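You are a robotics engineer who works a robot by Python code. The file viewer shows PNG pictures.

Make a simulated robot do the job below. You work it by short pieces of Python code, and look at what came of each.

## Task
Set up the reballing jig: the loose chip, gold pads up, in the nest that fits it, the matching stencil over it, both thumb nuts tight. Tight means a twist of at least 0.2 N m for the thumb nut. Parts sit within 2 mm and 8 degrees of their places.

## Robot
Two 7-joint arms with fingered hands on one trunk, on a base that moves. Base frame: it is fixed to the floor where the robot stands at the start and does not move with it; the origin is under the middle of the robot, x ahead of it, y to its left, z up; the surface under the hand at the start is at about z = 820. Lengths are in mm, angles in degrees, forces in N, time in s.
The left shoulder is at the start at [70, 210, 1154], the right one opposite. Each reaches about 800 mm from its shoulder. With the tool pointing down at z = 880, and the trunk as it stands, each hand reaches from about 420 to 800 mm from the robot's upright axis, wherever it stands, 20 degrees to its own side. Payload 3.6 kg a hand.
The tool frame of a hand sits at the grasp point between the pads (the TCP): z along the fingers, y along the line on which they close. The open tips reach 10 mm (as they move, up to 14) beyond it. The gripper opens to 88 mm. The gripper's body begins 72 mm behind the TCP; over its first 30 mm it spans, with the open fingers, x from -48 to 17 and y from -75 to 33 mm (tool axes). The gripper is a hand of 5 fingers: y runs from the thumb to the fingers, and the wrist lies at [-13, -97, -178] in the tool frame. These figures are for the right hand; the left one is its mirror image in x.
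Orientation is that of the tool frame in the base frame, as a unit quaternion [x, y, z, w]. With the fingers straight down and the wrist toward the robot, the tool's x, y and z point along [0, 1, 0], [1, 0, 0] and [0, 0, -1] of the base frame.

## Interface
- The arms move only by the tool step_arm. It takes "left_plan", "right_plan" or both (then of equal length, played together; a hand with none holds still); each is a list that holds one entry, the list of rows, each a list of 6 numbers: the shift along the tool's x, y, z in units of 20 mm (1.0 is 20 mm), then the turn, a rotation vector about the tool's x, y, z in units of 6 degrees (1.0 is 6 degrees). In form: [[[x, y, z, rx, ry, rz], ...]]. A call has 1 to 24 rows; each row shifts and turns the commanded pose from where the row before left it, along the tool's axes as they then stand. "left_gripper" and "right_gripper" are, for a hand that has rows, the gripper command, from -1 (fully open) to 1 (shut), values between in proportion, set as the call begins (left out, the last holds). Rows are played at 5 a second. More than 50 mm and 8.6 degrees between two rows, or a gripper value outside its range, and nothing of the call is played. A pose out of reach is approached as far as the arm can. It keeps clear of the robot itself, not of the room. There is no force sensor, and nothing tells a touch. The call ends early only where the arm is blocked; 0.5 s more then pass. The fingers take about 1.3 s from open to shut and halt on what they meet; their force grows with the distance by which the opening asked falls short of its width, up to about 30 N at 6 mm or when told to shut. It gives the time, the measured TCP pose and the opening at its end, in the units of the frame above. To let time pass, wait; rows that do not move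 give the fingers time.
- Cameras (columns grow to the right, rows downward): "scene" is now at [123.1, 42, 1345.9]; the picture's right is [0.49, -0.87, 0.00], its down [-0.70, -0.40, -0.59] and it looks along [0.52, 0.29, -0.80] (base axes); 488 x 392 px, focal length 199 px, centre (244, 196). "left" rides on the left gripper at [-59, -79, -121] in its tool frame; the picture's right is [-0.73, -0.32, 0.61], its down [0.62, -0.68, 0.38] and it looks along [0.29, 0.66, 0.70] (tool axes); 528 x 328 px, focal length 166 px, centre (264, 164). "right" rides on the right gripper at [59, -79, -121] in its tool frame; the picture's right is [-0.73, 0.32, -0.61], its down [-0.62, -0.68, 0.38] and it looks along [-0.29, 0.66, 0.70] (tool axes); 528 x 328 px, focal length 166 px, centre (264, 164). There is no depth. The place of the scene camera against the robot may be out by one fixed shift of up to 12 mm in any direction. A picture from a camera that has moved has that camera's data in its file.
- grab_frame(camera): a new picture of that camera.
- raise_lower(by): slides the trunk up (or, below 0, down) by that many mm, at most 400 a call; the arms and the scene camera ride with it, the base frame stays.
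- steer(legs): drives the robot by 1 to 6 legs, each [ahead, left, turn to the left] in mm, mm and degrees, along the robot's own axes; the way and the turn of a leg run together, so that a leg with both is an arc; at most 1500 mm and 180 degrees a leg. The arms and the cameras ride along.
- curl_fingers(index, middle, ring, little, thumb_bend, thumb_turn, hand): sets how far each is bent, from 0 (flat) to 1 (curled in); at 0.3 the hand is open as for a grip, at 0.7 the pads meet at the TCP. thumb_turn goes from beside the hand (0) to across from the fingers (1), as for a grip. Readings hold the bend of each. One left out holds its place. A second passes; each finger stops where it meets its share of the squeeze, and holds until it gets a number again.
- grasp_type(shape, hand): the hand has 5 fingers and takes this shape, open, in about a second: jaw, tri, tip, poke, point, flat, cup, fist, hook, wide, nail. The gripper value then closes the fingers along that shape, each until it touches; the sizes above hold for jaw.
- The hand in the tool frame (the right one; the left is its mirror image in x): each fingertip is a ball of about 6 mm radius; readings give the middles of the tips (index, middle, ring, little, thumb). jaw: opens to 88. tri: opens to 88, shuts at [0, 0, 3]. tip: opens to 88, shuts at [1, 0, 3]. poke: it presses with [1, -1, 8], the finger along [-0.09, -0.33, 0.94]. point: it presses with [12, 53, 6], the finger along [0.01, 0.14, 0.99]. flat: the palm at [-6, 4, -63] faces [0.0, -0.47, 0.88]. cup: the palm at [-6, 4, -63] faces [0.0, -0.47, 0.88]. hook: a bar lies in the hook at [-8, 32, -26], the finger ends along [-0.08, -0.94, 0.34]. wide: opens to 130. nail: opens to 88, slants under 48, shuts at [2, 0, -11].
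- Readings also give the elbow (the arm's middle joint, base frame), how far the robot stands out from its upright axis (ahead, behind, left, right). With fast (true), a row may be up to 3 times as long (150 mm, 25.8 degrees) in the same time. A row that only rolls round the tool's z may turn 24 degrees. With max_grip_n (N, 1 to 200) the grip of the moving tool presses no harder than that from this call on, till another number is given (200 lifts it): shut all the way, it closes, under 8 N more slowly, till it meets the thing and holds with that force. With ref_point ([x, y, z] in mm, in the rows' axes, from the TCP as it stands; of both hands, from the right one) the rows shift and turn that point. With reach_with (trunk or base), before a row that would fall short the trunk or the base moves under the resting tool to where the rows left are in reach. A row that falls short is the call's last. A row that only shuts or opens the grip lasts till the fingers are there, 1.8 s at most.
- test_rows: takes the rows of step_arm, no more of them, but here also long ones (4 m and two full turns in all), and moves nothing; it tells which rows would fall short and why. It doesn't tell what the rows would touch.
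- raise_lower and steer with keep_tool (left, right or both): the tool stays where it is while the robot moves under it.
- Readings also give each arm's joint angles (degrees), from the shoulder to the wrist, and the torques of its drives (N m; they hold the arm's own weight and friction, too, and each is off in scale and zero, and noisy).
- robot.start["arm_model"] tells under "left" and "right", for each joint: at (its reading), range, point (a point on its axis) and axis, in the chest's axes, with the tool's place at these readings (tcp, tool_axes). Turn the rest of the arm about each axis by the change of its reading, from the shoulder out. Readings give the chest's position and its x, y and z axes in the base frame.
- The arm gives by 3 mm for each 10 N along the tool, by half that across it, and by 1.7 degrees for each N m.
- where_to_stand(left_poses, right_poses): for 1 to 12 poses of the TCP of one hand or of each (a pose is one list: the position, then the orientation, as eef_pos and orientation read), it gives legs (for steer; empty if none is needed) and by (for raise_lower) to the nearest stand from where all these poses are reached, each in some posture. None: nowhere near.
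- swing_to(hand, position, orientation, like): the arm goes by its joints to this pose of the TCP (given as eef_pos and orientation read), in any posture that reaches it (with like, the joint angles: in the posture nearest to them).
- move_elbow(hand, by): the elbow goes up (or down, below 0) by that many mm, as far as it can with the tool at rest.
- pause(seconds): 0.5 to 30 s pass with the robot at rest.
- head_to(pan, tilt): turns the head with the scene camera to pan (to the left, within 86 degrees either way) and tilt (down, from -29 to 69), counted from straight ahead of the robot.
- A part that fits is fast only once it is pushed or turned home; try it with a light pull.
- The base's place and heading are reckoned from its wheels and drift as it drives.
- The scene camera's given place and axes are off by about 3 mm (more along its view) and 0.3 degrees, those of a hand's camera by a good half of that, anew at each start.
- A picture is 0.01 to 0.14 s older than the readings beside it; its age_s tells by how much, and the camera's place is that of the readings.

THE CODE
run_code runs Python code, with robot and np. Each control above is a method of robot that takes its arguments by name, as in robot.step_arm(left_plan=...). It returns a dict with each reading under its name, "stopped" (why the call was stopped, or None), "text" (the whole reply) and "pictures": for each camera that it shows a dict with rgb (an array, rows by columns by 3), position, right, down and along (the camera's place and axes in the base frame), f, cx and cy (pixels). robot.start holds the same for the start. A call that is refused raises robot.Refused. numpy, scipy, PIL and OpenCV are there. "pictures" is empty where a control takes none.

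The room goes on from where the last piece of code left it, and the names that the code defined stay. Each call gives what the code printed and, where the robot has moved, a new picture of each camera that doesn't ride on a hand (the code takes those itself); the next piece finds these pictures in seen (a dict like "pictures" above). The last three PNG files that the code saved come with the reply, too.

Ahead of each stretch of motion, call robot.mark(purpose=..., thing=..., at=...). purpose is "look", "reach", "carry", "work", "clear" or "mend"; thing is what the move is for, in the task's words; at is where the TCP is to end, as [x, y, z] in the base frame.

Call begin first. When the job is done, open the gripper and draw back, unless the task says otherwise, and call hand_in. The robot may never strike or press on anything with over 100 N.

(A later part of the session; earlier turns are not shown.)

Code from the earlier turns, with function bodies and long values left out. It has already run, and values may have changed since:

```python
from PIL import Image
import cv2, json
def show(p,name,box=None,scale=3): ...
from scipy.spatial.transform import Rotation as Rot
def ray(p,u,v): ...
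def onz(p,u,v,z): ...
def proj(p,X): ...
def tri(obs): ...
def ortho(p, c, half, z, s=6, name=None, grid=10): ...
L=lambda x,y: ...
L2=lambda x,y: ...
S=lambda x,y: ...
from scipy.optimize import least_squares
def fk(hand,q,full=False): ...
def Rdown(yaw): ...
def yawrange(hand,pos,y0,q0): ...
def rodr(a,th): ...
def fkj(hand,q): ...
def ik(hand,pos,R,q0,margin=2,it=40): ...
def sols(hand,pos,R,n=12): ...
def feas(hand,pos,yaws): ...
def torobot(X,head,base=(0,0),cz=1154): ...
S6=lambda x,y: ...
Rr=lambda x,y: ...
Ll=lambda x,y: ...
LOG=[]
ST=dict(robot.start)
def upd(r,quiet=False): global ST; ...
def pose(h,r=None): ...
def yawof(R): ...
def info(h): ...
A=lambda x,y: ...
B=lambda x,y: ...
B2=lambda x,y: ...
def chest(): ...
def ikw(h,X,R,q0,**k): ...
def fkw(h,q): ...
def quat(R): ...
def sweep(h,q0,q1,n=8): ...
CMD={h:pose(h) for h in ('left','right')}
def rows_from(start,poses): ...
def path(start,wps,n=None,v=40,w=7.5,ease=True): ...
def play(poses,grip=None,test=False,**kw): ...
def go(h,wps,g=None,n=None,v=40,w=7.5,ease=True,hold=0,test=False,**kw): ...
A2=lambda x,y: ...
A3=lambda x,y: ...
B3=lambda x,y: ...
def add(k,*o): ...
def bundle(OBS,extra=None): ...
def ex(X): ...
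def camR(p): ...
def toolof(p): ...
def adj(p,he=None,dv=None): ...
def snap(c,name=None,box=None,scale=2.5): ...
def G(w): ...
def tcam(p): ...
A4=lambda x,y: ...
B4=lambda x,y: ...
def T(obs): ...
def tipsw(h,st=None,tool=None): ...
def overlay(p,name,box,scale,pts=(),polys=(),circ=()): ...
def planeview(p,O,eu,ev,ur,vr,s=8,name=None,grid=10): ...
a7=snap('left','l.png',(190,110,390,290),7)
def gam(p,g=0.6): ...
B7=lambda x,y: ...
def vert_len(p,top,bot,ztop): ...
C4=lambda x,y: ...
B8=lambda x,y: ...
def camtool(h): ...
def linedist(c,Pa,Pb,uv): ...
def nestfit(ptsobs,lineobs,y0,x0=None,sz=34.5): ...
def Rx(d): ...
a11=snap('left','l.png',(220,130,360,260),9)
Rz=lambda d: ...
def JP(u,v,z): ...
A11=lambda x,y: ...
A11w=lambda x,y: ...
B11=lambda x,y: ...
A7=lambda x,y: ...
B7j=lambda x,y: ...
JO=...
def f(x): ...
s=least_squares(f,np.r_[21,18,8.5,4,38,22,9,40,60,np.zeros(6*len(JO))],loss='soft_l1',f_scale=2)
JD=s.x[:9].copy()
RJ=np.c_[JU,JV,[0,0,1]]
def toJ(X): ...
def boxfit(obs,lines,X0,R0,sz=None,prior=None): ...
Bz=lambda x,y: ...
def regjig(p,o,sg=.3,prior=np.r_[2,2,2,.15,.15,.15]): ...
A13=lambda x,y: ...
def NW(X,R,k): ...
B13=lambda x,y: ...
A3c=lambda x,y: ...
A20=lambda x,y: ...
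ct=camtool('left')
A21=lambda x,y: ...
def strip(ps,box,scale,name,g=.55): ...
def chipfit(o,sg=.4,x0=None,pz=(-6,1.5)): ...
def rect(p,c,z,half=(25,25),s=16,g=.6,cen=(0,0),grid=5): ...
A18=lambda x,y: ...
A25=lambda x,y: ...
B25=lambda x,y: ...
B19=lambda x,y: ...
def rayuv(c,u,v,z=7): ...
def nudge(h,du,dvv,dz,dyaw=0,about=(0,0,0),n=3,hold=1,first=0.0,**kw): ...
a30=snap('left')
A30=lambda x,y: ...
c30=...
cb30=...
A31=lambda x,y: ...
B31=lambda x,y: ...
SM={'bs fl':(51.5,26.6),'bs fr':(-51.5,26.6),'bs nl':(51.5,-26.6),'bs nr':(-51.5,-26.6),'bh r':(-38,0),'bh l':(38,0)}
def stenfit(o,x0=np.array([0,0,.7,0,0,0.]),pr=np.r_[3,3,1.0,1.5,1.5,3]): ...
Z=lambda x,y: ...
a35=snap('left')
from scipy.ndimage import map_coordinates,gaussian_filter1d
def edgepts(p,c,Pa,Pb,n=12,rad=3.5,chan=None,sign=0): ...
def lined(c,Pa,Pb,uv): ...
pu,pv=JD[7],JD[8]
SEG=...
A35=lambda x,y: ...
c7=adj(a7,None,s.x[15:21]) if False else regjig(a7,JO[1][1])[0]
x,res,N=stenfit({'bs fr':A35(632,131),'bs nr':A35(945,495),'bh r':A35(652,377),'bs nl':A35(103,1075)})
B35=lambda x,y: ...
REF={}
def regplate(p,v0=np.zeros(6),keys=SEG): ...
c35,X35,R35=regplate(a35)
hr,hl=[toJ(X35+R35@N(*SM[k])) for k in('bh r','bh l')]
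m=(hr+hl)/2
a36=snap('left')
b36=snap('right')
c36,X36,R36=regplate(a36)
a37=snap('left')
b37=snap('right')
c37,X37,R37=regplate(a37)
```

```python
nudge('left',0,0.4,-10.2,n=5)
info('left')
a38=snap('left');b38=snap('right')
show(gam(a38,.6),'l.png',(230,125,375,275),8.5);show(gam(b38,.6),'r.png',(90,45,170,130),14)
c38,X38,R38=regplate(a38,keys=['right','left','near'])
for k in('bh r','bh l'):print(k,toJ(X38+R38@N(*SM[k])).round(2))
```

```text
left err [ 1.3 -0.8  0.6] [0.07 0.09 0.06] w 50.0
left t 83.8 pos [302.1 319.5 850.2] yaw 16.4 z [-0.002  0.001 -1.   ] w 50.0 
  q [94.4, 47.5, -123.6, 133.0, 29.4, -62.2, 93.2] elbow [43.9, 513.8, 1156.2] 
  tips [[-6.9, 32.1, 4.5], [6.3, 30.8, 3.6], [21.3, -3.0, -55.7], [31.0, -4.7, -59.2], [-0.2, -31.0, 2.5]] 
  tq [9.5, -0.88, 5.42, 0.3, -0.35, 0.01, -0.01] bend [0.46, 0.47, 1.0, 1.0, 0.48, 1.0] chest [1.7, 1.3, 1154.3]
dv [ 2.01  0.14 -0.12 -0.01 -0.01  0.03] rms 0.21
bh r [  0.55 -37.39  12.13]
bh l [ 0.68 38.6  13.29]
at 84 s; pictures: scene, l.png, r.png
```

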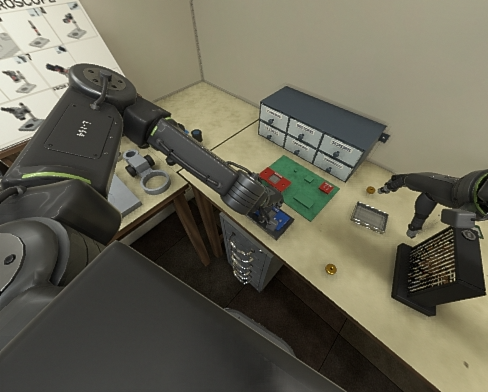

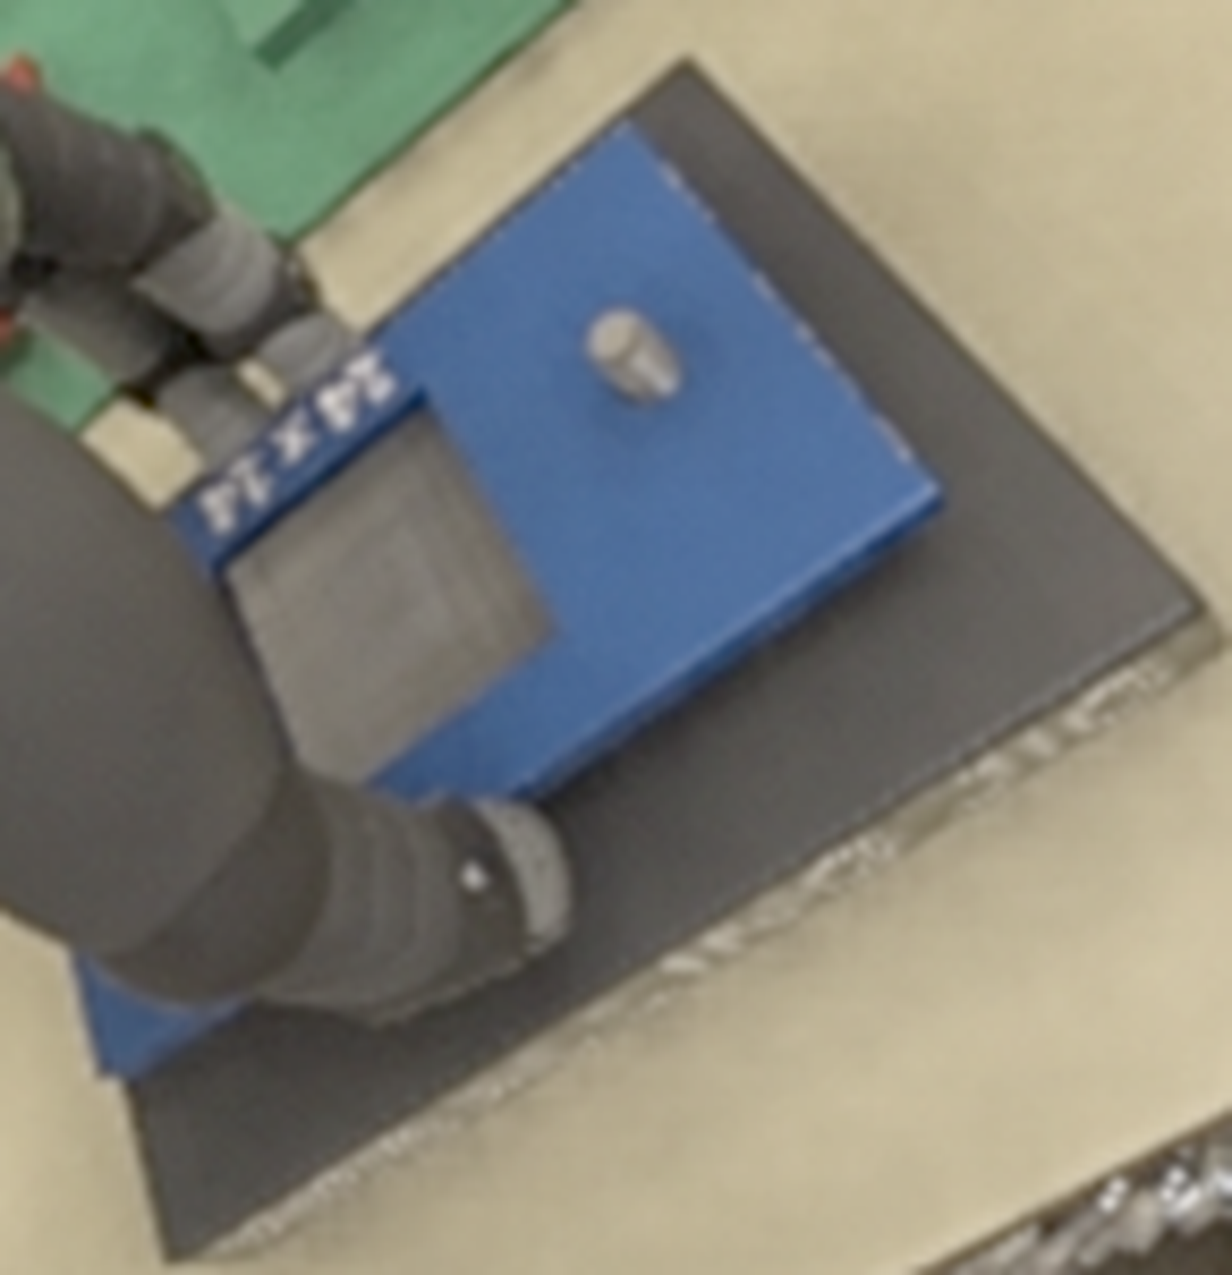

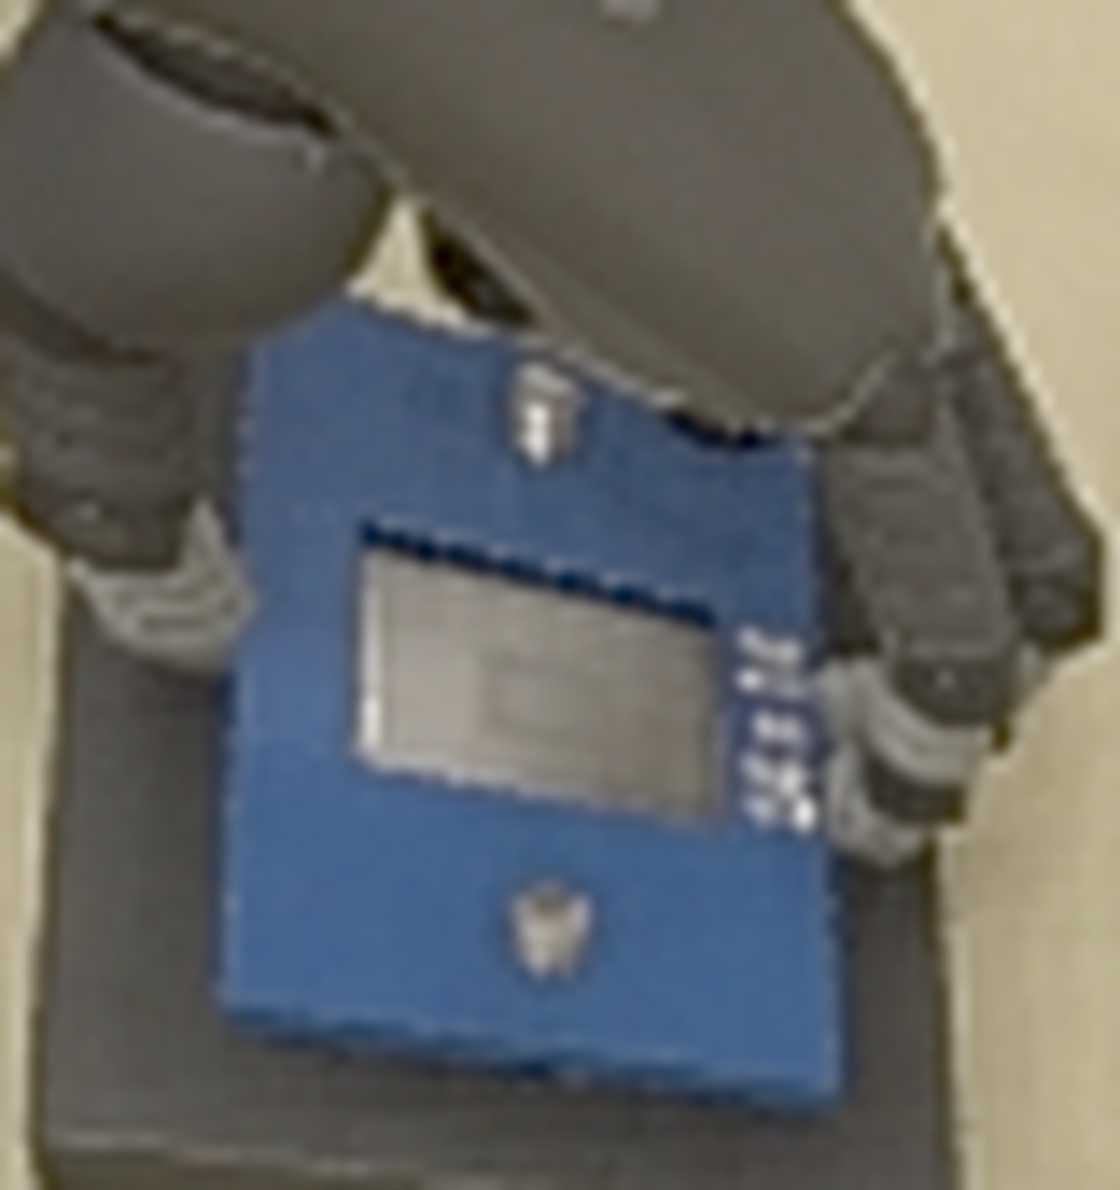

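```python
robot.mark(purpose='clear',thing='stencil',at=[300,322,900])
p,R=CMD['left']
play({'left':[(p,R)]*2+path((p,R),[(p+[0,0,50],R)],n=5)},{'left':G(68)})
a39=snap('left');b39=snap('right')
show(gam(a39,.7),'l.png',(240,150,390,300),8)
def tile(items,name,size=420,g=.7):
    ims=[]
    for p_,(u,v),r in items:
        ims.append(np.array(Image.fromarray(gam(p_,g)['rgb']).crop((int(u-r),int(v-r),int(u+r),int(v+r))).resize((size,size),Image.LANCZOS)))
    while len(ims)%3:ims.append(np.zeros_like(ims[0]))
    Image.fromarray(np.concatenate([np.concatenate(ims[i:i+3],1) for i in range(0,len(ims),3)],0)).save(name)
NF=np.array([648,232,830.]);NN=np.array([360,118,830.])
it=[]
for X in(NF,NN):
    for p_ in LOG:
        if p_['cam']=='scene':continue
        c=adj(p_);d=(X-c['position'])@c['along']
        if d>0:
            u=proj(c,X)
            if 12<u[0]<516 and 12<u[1]<316:it.append((X[0],[i for i,w in enumerate(LOG) if w is p_][0],p_['cam'],u.round(0),round(d),round(np.degrees(np.arcsin((c['position']-X)[2]/np.linalg.norm(c['position']-X))))))
for i in it:
    if i[2]=='left' or i[1]<5:print(i)
```

```text
left err [ 0.4 -0.2  0.5] [0.05 0.25 0.06] w 69.1
(np.float64(648.0), 1, 'right', array([250., 226.]), 497, 56)
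(np.float64(648.0), 2, 'left', array([342.,  54.]), 305, 34)
(np.float64(648.0), 3, 'right', array([279., 188.]), 435, 43)
(np.float64(648.0), 11, 'left', array([293.,  13.]), 314, 19)
(np.float64(648.0), 19, 'left', array([342.,  70.]), 362, 16)
(np.float64(648.0), 21, 'left', array([281., 119.]), 468, 16)
(np.float64(648.0), 23, 'left', array([339.,  67.]), 359, 15)
(np.float64(648.0), 25, 'left', array([339.,  64.]), 357, 15)
(np.float64(648.0), 27, 'left', array([339.,  64.]), 357, 15)
(np.float64(648.0), 29, 'left', array([342.,  72.]), 374, 17)
(np.float64(648.0), 33, 'left', array([294.,  12.]), 310, 19)
(np.float64(648.0), 53, 'left', array([299.,  22.]), 329, 22)
(np.float64(648.0), 55, 'left', array([307.,  49.]), 251, 28)
(np.float64(648.0), 57, 'left', array([302.,  38.]), 239, 25)
(np.float64(648.0), 59, 'left', array([301.,  36.]), 238, 25)
(np.float64(648.0), 60, 'left', array([303.,  42.]), 243, 26)
(np.float64(648.0), 62, 'left', array([296.,  22.]), 326, 21)
(np.float64(648.0), 64, 'left', array([294.,  18.]), 324, 21)
(np.float64(648.0), 66, 'left', array([294.,  16.]), 320, 20)
(np.float64(648.0), 70, 'left', array([303.,  35.]), 346, 25)
(np.float64(360.0), 3, 'right', array([126., 225.]), 226, 83)
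(np.float64(360.0), 21, 'left', array([423.,  80.]), 190, 29)
(np.float64(360.0), 70, 'left', array([511.,  70.]), 136, 48)
at 86 s; pictures: scene, l.png
```

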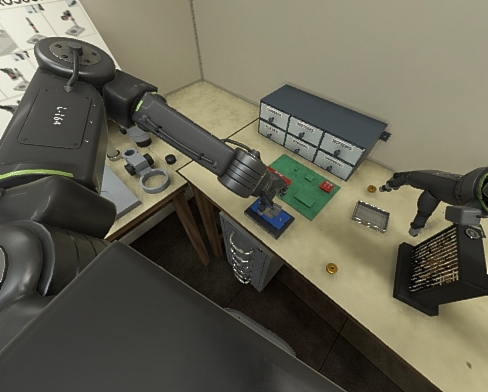

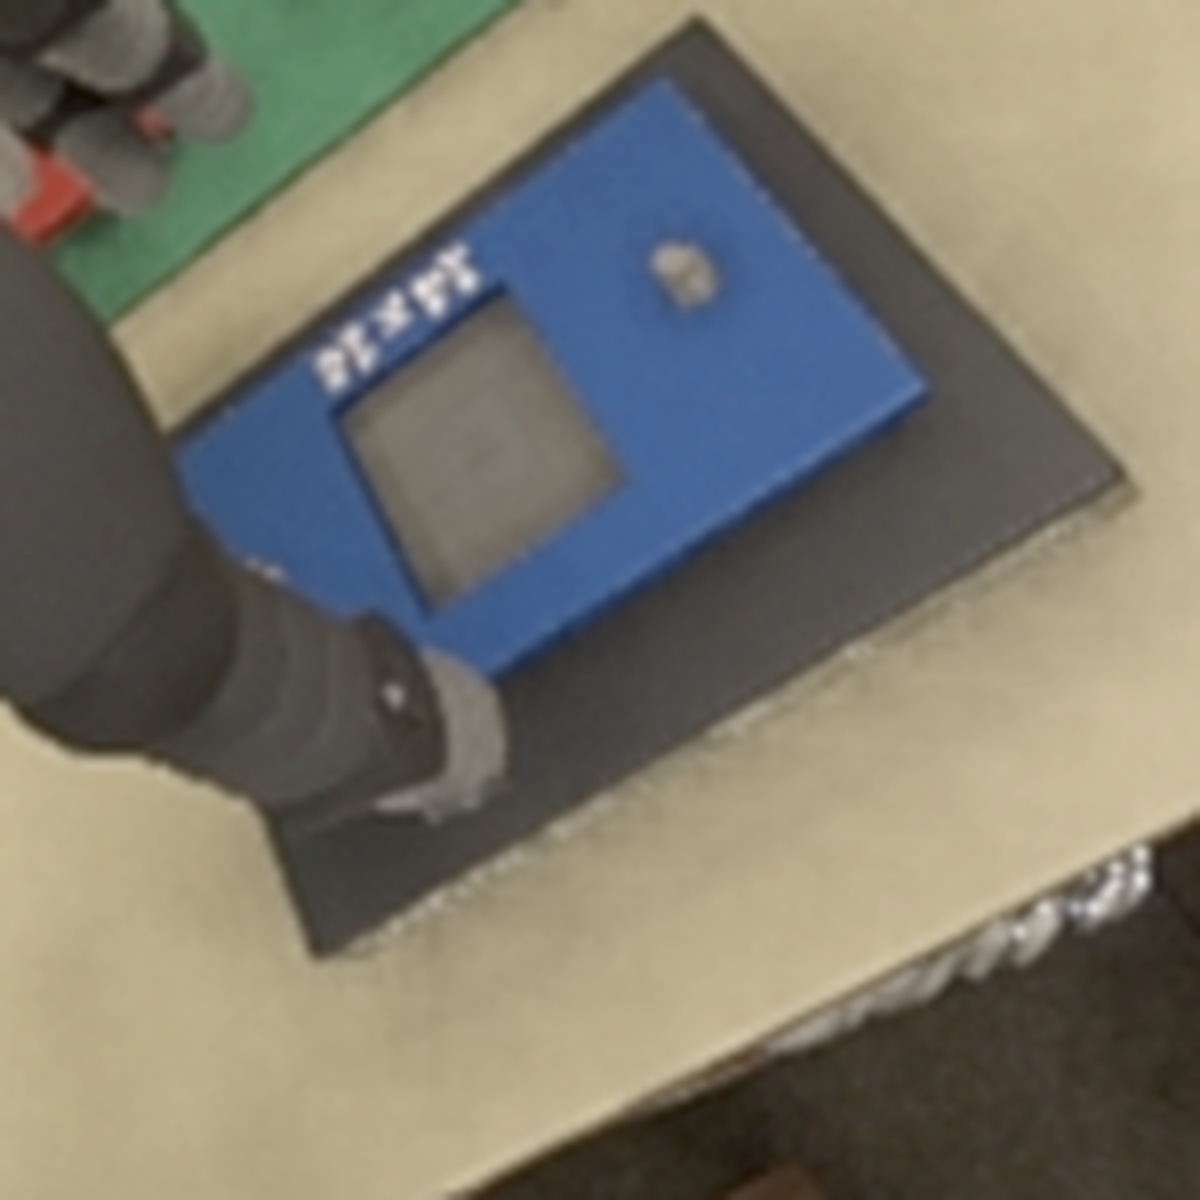

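```python
tile([(LOG[2],(342,56),15),(LOG[55],(307,51),15),(LOG[57],(302,40),15),(LOG[3],(117,227),20),(LOG[21],(423,85),25),(LOG[70],(503,78),25)],'o1.png')
```

```text
at 86 s; pictures: o1.png
```

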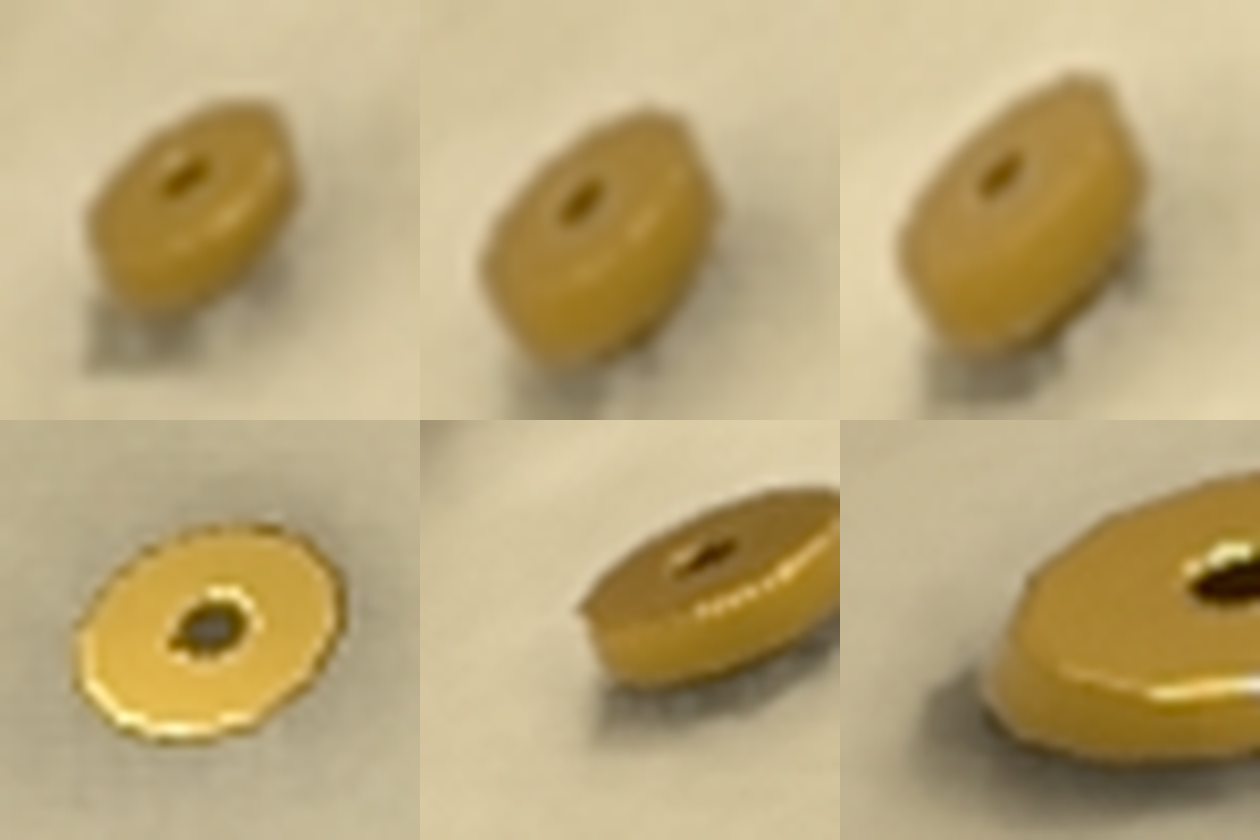

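```python
NFt,e=T([(LOG[2],327+183/14,41+178/14),(LOG[55],292+162/14,36+203/14),(LOG[57],287+160/14,25+176/14),(LOG[1],621/2.5,561/2.5)]);print(NFt,e)
NNt,e=T([(LOG[3],97+213/10.5,207+208/10.5),(LOG[21],398+290/8.4,60+135/8.4)]);print(NNt,e)
c=adj(LOG[3]);ring=[onz(c,97+x/10.5,207+(y-420)/10.5,NNt[2]) for x,y in[(76,650),(345,610),(245,523),(170,745),(300,700),(125,570)]]
print([np.round(np.linalg.norm(r_-NNt),1) for r_ in ring])
print(vert_len(LOG[21],(398+160/8.4,60+188/8.4),(398+190/8.4,60+255/8.4),NNt[2]),vert_len(LOG[57],(287+58/14,25+250/14),(287+105/14,25+335/14),NFt[2]),vert_len(LOG[57],(287+262/14,25+82/14),(287+305/14,25+170/14),NFt[2]))
def yawscan(h,X,y0,q0,step=10,dzc=0):
    X=np.array(X,float)-[0,0,dzc]
    q,e=ikw(h,X,Rdown(y0),q0,it=80,margin=1)
    if e>1:return None
    out=[];qs=[]
    for sgn in(-1,1):
        qq=q.copy();y=y0
        while abs(y-y0)<220:
            q2,e=ikw(h,X,Rdown(y+sgn*step),qq,it=60,margin=1)
            if e>1 or np.abs(q2-qq).max()>30:break
            qq=q2;y+=sgn*step
        out.append(y);qs.append(qq.round(0))
    return out,qs
ql=np.array(ST['left_joint angles']);qr=np.array(ST['right_joint angles']);print(ql,qr)
for nm,X in(('studL',JP(0,38,24)),('studR',JP(0,-38,24)),('near',NNt),('far',NFt)):
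    print(nm,'left',yawscan('left',X,15,ql));print(nm,'right',yawscan('right',X,65,qr))
```

```text
[642.64521119 237.41037299 835.38290298] [array([0.93, 0.33]), array([-0.8 , -0.15]), array([-0.83,  1.61]), array([0.78, 0.4 ])]
[351.95217615 114.83980161 831.57295095] [array([ 0.08, -0.04]), array([ 0.11, -0.04])]
[np.float64(12.5), np.float64(12.9), np.float64(12.7), np.float64(13.5), np.float64(13.7), np.float64(12.2)]
(array([361.7, 123.2, 831.6]), np.float64(11.71)) (array([647.3, 246.9, 835.4]), np.float64(10.2)) (array([645.6, 223.8, 835.4]), np.float64(9.69))
[ 104.    49.4 -121.7  137.2   40.6  -63.5   89.7] [ 118.7   54.5 -114.   128.7   76.7  -51.3   46.3]
studL left ([-25, 115], [array([ 117.,   53., -146.,  123.,   66.,  -17.,   25.]), array([ 118.,    8., -145.,  112.,   98.,  -72.,  171.])])
studL right ([15, 185], [array([  99.,  -20., -118.,   85.,   69.,  -80.,  127.]), array([  86.,  -17., -112.,   43.,  140.,  -80., -105.])])
studR left ([-35, 115], [array([ 116.,   37., -145.,  124.,   52.,  -13.,   44.]), array([ 122.,  -10., -146.,  107.,  114.,  -65.,  171.])])
studR right ([-15, 115], [array([ 109.,  -21., -127.,   92.,   91.,  -80.,  153.]), array([ 119.,   -5., -146.,  104.,   67.,    7.,   48.])])
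near left ([-175, 65], [array([ 104.,  -22., -139.,   70.,  -24.,   77.,   32.]), array([ 106.,  -20., -126.,  104.,   80.,  -80.,  159.])])
near right ([-5, 105], [array([ 108.,    3., -136.,  130.,   63.,  -80.,  167.]), array([ 109.,   39., -143.,  129.,   41.,  -16.,   44.])])
far left None
far right ([-35, 95], [array([  85.,   -6., -126.,   28.,   82.,  -77.,  107.]), array([ 77.,  16., -92.,  34., 121., -54., -61.])])
at 86 s; pictures: none, as the robot has not moved
```

```python
SL=JP(0,37.85,0);SR=JP(0,-37.85,0)
def tr(h,poses):
    t=play({h:poses},test=True)['text'];print(t.split('\n')[0][:400])
for y0 in(60,110):
    ps=[(SL+[0,0,40],Rdown((17+y0)/2)),(SL+[0,0,26],Rdown(y0))]+[(SL+[0,0,26],Rdown(y)) for y in range(y0-12,-150,-12)]
    ps=ps[:24];print(y0,[round(yawof(R)) for _,R in ps]);tr('left',ps)
ps=[(NNt+[0,0,70],Rdown(17)),(NNt+[0,0,0],Rdown(17)),(NNt+[0,0,60],Rdown(17)),(SL+[0,0,60],Rdown(60)),(SL+[0,0,26],Rdown(60))]+[(SL+[0,0,26],Rdown(y)) for y in range(48,-150,-12)]
tr('left',ps)
```

```text
60 [38, 60, 48, 36, 24, 12, 0, -12, -24, -36, -48, -60, -72, -84, -96, -108, -120, -132, -144]
every row is in reach
110 [64, 110, 98, 86, 74, 62, 50, 38, 26, 14, 2, -10, -22, -34, -46, -58, -70, -82, -94, -106, -118, -130, -142]
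every row is in reach
every row is in reach
at 86 s; pictures: scene
```

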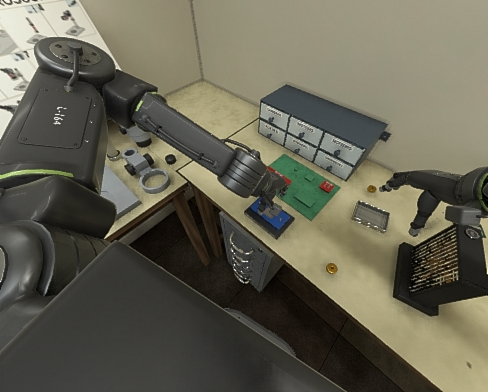

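```python
robot.mark(purpose='reach',thing='thumb nut',at=[352,115,833])
go('left',[((335,170,900),Rdown(17)),((350,118,885),Rdown(17)),((351,114.5,860),Rdown(17))],g=G(39),n=9,hold=1)
info('left')
a40=snap('left');b40=snap('right')
show(gam(a40,.7),'l.png',(235,150,335,250),12);show(gam(b40,.7),'r.png',(60,170,190,280),9)
```

```text
left err [ 0.3 -1.4 -0.4] [0.16 0.02 0.09] w 39.0
left t 89.4 pos [351.3 113.1 859.6] yaw 17.1 z [-0.     0.003 -1.   ] w 39.0 
  q [101.3, -1.2, -120.5, 122.3, 47.0, -75.4, 123.9] elbow [233.8, 341.1, 1195.3] 
  tips [[-7.2, 25.0, 3.3], [6.5, 25.3, 3.2], [21.4, -6.2, -46.1], [31.3, -6.7, -51.0], [-0.1, -26.5, 2.0]] 
  tq [11.75, 1.48, 6.22, -0.06, -0.45, -0.23, 0.0] bend [0.52, 0.53, 0.95, 0.96, 0.51, 1.0] chest [3.3, 0.3, 1148.7]
at 89 s; pictures: scene, l.png, r.png
```

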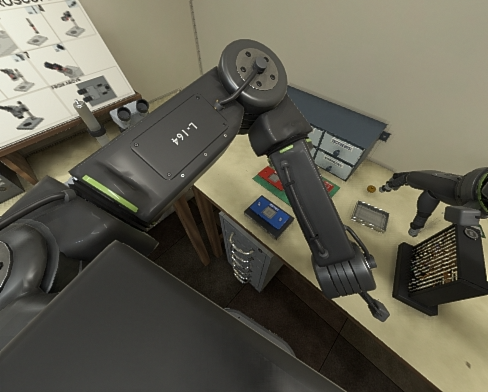

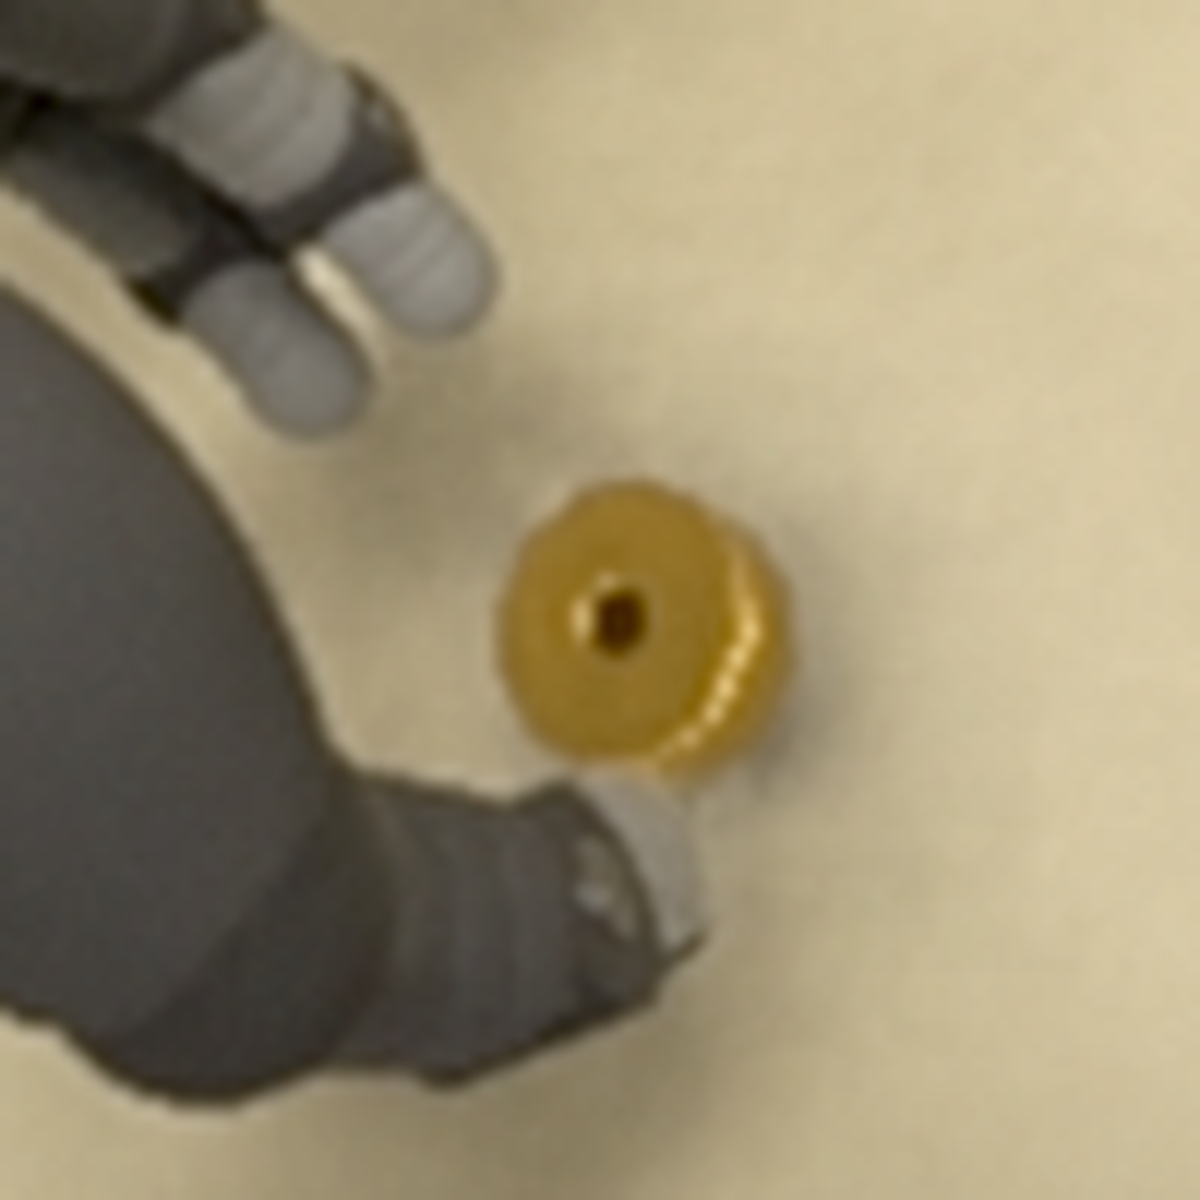

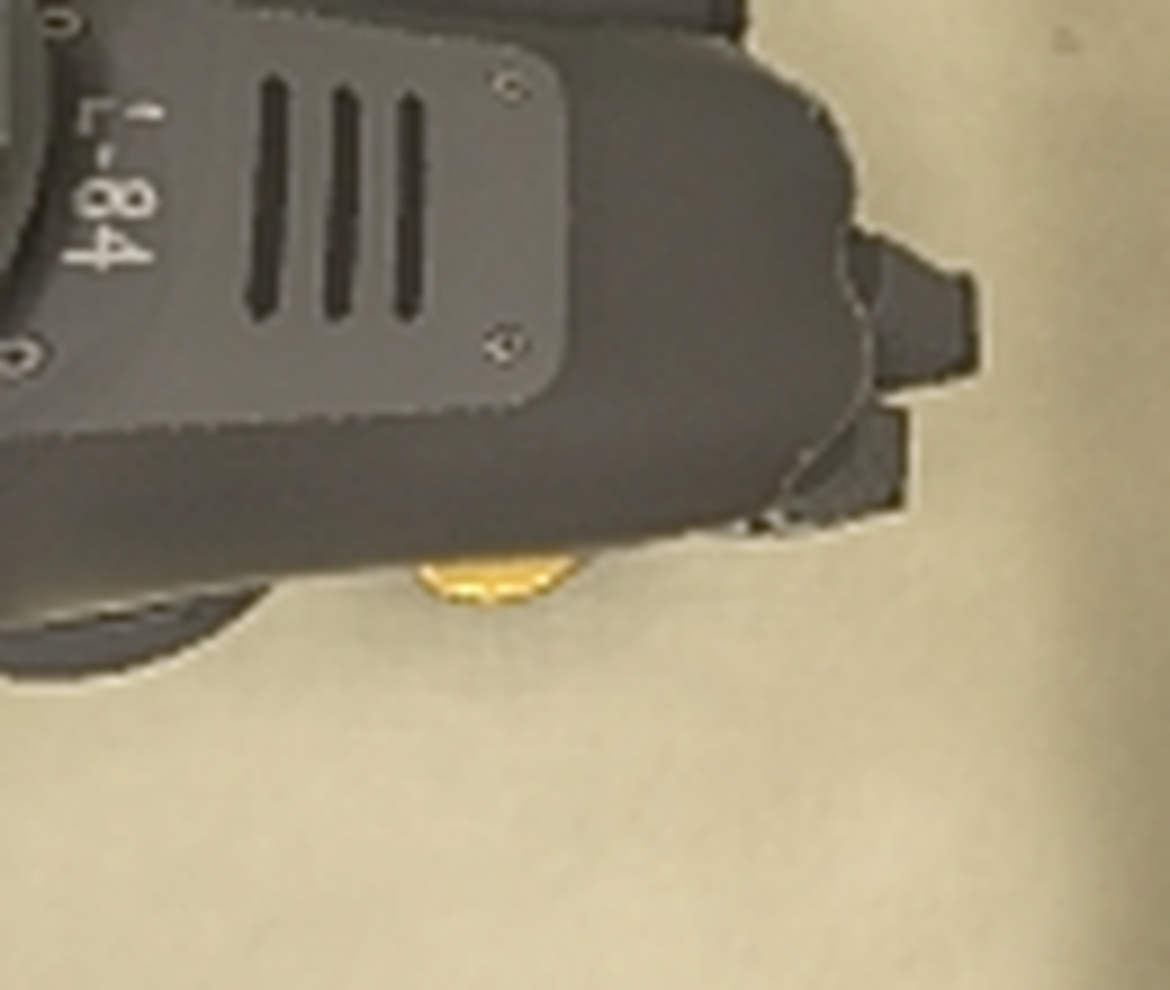

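```python
A40=lambda x,y:(235+x/12,150+y/12)
c39,_,_=regplate(a39,keys=['right','left','near'])
X,e=tri([(adj(a40),*A40(614,617)),(adj(LOG[3]),97+213/10.5,207+208/10.5),(regjig(a11,JO[0][1])[0],398+290/8.4,60+135/8.4),(c39,478+395/8.4,53+155/8.4)]);print(X,e)
c=adj(a40);Xa,Ra=a40['tool']
for z in(832,833,834):
    Y=onz(c,*A40(614,617),z);print(z,Y.round(1),(Ra.T@(Y-Xa)).round(1),[np.round(np.linalg.norm(onz(c,*A40(*uv),z)-Y),1) for uv in[(498,635),(630,477),(752,625),(575,760)]])
def rectw(p,c,X,half=18,s=18,g=.7,R=np.eye(3)):
    us=half-(np.arange(int(2*half*s))+.5)/s
    U,V=np.meshgrid(us,us,indexing='ij')
    uv=proj(c,X+U[...,None]*R[:,0]+V[...,None]*R[:,1])-.5
    im=np.ascontiguousarray(cv2.remap(gam(p,g)['rgb'],uv[...,0].astype(np.float32),uv[...,1].astype(np.float32),cv2.INTER_LANCZOS4))
    m=int(half*s);cv2.drawMarker(im,(m,m),(255,0,255),cv2.MARKER_CROSS,14,1);return im
Y=onz(c,*A40(614,617),833)
Image.fromarray(np.concatenate([rectw(a40,c,Y,R=RJ),rectw(LOG[3],adj(LOG[3]),onz(adj(LOG[3]),97+213/10.5,207+208/10.5,833),R=RJ)],1)).save('o1.png')
```

```text
dv [ 0.18 -0.58 -0.07 -0.01 -0.    0.03] rms 0.27
dv [ 1.96 -0.46 -0.15 -0.03  0.05  0.03] res [ 0.2  0.3 -0.4 -0.2  0.  -0.1 -0.2 -0.2  0.1 -0.2 -0.4  0.6  0.3  0.1
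  0.1 -0.1  0.2  0.  -0.1  0.2  0.1 -0.2 -0.1  0.   0.1  0. ]
[356.78652013 134.15189133 847.26398167] [array([-22.71,  -3.56]), array([ 10.46, -16.65]), array([149.72, -27.48]), array([-31.92,  -1.39])]
832 [351.3 117.  832. ] [ 1.1  0.3 27.2] [np.float64(11.9), np.float64(12.3), np.float64(13.2), np.float64(12.3)]
833 [350.9 116.4 833. ] [ 0.7 -0.3 26.2] [np.float64(11.9), np.float64(12.2), np.float64(13.1), np.float64(12.2)]
834 [350.5 115.9 834. ] [ 0.4 -0.8 25.2] [np.float64(11.8), np.float64(12.2), np.float64(13.0), np.float64(12.2)]
at 89 s; pictures: o1.png
```

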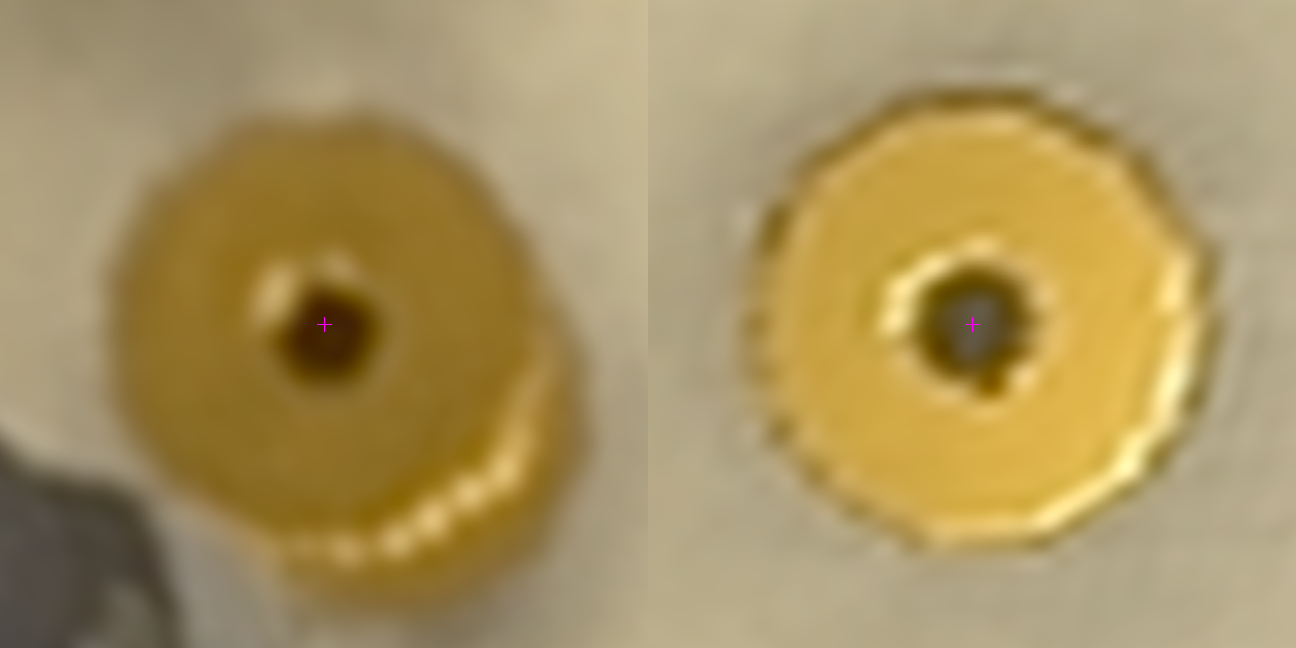

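```python
X,e=tri([(adj(a40),*A40(614,615)),(adj(LOG[3]),97+213/10.5,207+208/10.5),(adj(LOG[21]),398+290/8.4,60+135/8.4),(c39,478+395/8.4,53+155/8.4)]);print(X,e)
p,R=CMD['left']
q=p+0.6*R[:,0]+0.3*R[:,1]
go('left',[((q[0],q[1],831.8),R)],n=5,hold=1)
info('left')
a41=snap('left')
show(gam(a41,.7),'l.png',(235,150,335,250),12)
```

```text
[351.72040422 115.66538811 832.54933754] [array([ 0.7 , -0.75]), array([ 0.1 , -0.81]), array([-0.56, -0.25]), array([1.11, 0.7 ])]
left err [-0.9  0.5 -1. ] [0.16 0.02 0.09] w 39.0
left t 90.9 pos [350.2 115.7 830.8] yaw 17.1 z [-0.     0.003 -1.   ] w 39.0 
  q [96.7, -1.6, -123.1, 120.1, 42.4, -75.6, 124.4] elbow [235.2, 341.9, 1169.7] 
  tips [[-7.2, 25.0, 3.3], [6.5, 25.3, 3.2], [21.4, -6.2, -46.1], [31.3, -6.7, -51.0], [-0.1, -26.5, 2.0]] 
  tq [11.18, 0.23, 5.92, 0.01, -0.54, -0.29, 0.04] bend [0.52, 0.53, 0.95, 0.96, 0.51, 1.0] chest [3.3, 0.4, 1148.7]
at 91 s; pictures: scene, l.png
```

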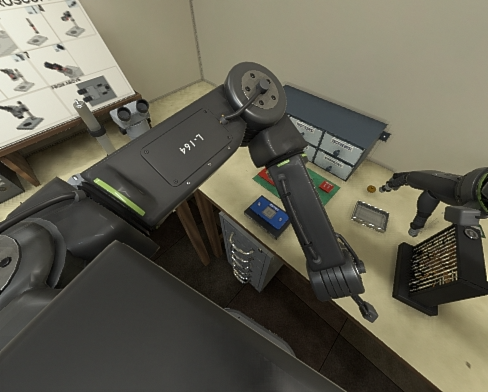

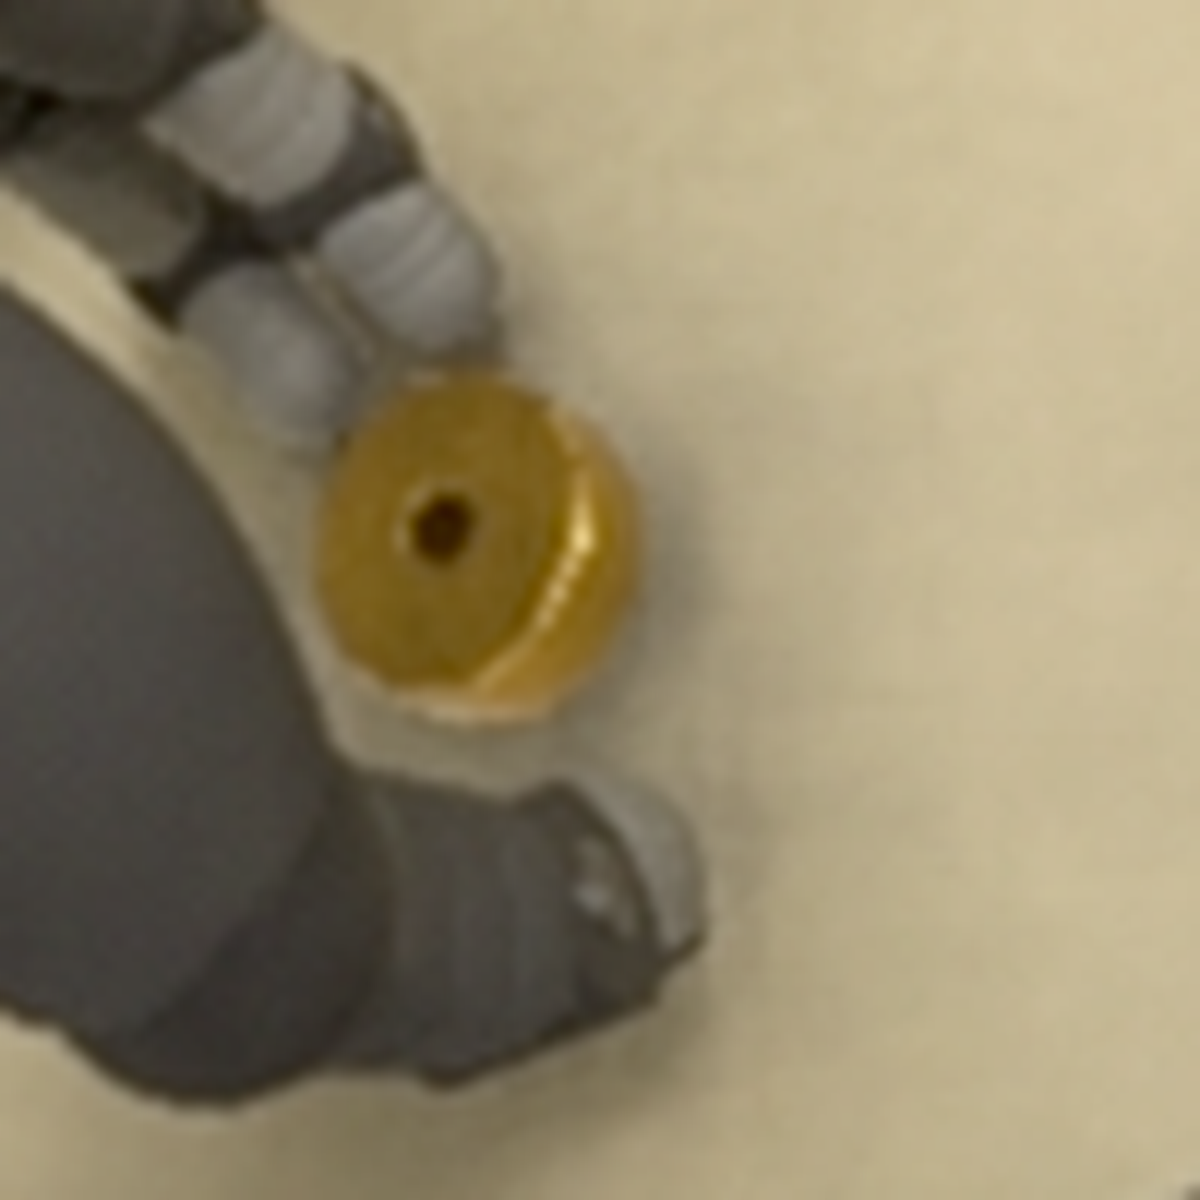

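```python
print([onz(ct,*A40(440,525),z).round(1) for z in(-1,-2,-3)],tcam(a41))
go('left',[CMD['left']],g=1,n=1,max_grip_n=12)
info('left')
a42=snap('left')
robot.mark(purpose='carry',thing='thumb nut',at=[291,355,868])
p,R=CMD['left']
go('left',[(p+[0,0,24],R)],n=3,ease=False)
info('left')
a43=snap('left')
strip([a42,a43],(245,160,300,225),12,'l.png',.7)
```

```text
[array([-0.5, -0.1, -1. ]), array([-0.9, -0.8, -2. ]), array([-1.4, -1.4, -3. ])] (array([352.57, 116.73, 831.22]), np.float64(17.08), array([-0.0021,  0.0017, -1.    ]))
left err [-0.8  0.4 -1.1] [0.16 0.02 0.09] w 18.8
left t 92.3 pos [350.3 115.6 830.7] yaw 17.1 z [-0.     0.003 -1.   ] w 18.8 
  q [96.7, -1.6, -123.1, 120.1, 42.4, -75.6, 124.4] elbow [235.2, 341.9, 1169.7] 
  tips [[-8.1, 11.9, 2.5], [8.4, 13.5, 2.9], [21.8, -6.4, -48.5], [29.9, -7.5, -54.5], [-0.1, -17.0, 1.7]] 
  tq [11.46, 0.24, 6.31, 0.14, -0.5, -0.24, 0.01] bend [0.64, 0.63, 0.97, 0.98, 0.59, 1.0] chest [3.3, 0.3, 1148.7]
left err [ 0.3 -0.4 -0.6] [0.16 0.02 0.09] w 16.7
left t 93.5 pos [351.4 114.8 855.2] yaw 17.1 z [-0.     0.003 -1.   ] w 16.7 
  q [99.4, -0.2, -120.0, 122.3, 45.7, -76.7, 122.9] elbow [233.5, 348.1, 1186.3] 
  tips [[-8.7, 11.9, 3.8], [8.3, 12.7, 2.5], [21.3, -5.0, -53.6], [31.3, -4.6, -58.8], [-0.2, -17.6, 1.8]] 
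  tq [11.98, 1.14, 6.41, -0.05, -0.47, -0.24, 0.02] bend [0.63, 0.64, 1.0, 1.0, 0.59, 1.0] chest [3.3, 0.3, 1148.7]
at 94 s; pictures: scene, l.png
```

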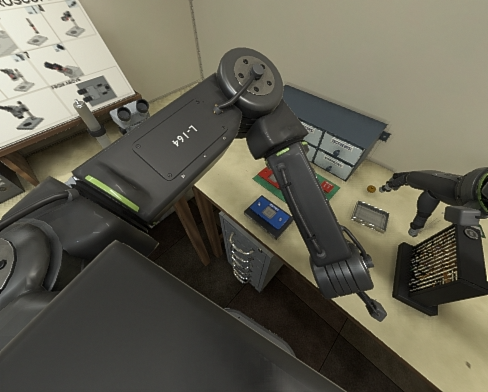

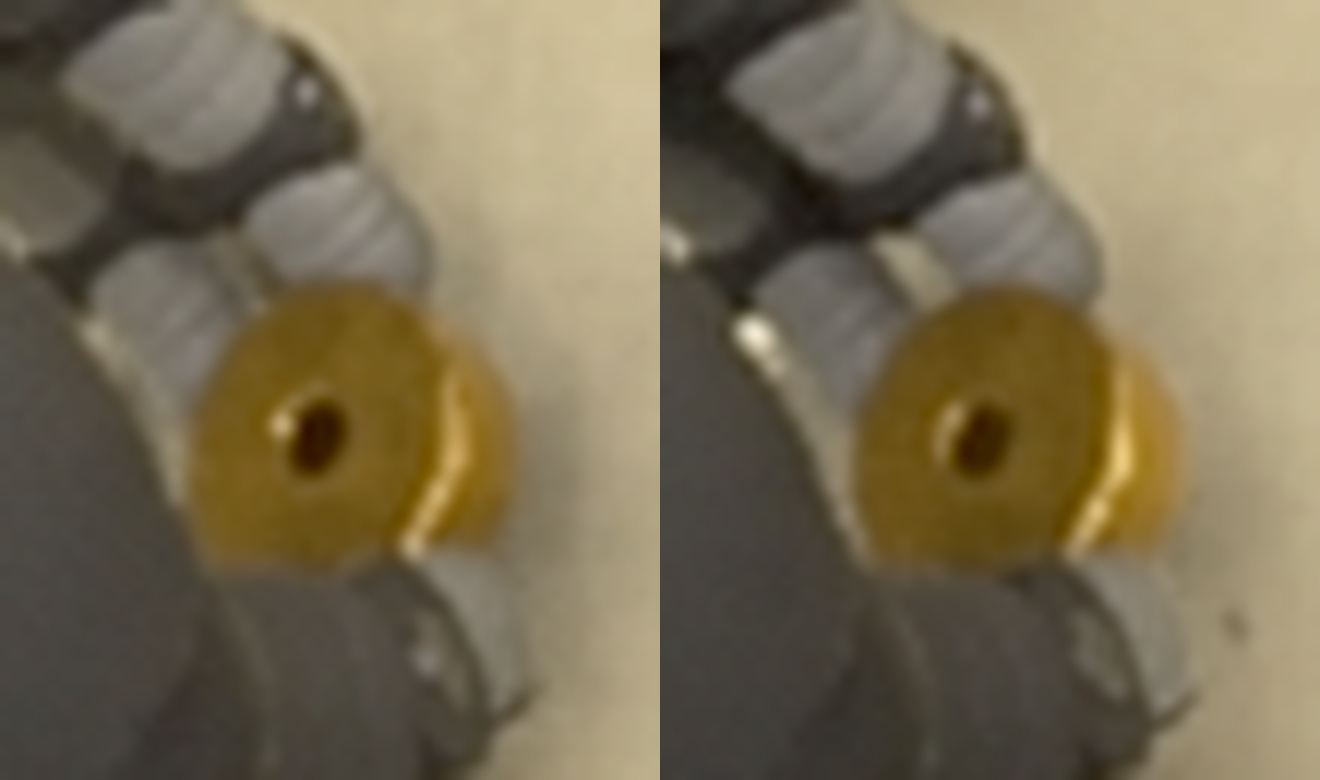

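```python
import inspect
print(CMD)
info('left'); info('right')
print(SL,SR,NFt,NNt)
```

```text
{'left': (array([351.1114684 , 115.16149436, 855.8       ]), array([[-0.2923717 ,  0.95630476,  0.        ],
       [ 0.95630476,  0.2923717 ,  0.        ],
       [ 0.        ,  0.        , -1.        ]])), 'right': (array([ 450.,  130., 1010.]), array([[-9.06307787e-01,  4.22618262e-01,  2.11700450e-19],
       [ 4.22618262e-01,  9.06307787e-01, -4.69328599e-20],
       [-2.11700450e-19,  4.69328599e-20, -1.00000000e+00]]))}
left t 93.5 pos [351.4 114.8 855.2] yaw 17.1 z [-0.     0.003 -1.   ] w 16.7 
  q [99.4, -0.2, -120.0, 122.3, 45.7, -76.7, 122.9] elbow [233.5, 348.1, 1186.3] 
  tips [[-8.7, 11.9, 3.8], [8.3, 12.7, 2.5], [21.3, -5.0, -53.6], [31.3, -4.6, -58.8], [-0.2, -17.6, 1.8]] 
  tq [11.98, 1.14, 6.41, -0.05, -0.47, -0.24, 0.02] bend [0.63, 0.64, 1.0, 1.0, 0.59, 1.0] chest [3.3, 0.3, 1148.7]
right t 93.5 pos [ 450.9  126.  1010.8] yaw 65.0 z [-0.004  0.001 -1.   ] w 87.5 
  q [118.6, 54.5, -114.0, 128.7, 76.5, -51.2, 46.4] elbow [440.3, -255.9, 1236.9] 
  tips [[4.4, 49.2, 1.9], [-9.0, 49.6, 3.7], [-22.6, 50.7, 0.2], [-35.9, 47.3, -15.9], [-0.6, -50.1, 0.9]] 
  tq [9.71, -2.96, 6.5, -2.07, -0.22, 0.23, -0.02] bend [0.3, 0.3, 0.3, 0.3, 0.3, 0.97] chest [3.3, 0.3, 1148.7]
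[291.23373098 354.59613501 836.        ] [313.36626902 282.20386499 836.        ] [642.64521119 237.41037299 835.38290298] [351.95217615 114.83980161 831.57295095]
at 94 s; pictures: none, as the robot has not moved
```

```python
pl=snap('left','b0.png',None,2.5)
pr=snap('right','b1.png',(80,35,180,140),8)
ps=snap('scene','b2.png',None,2.5)
```

```text
at 94 s; pictures: b0.png, b1.png, b2.png
```

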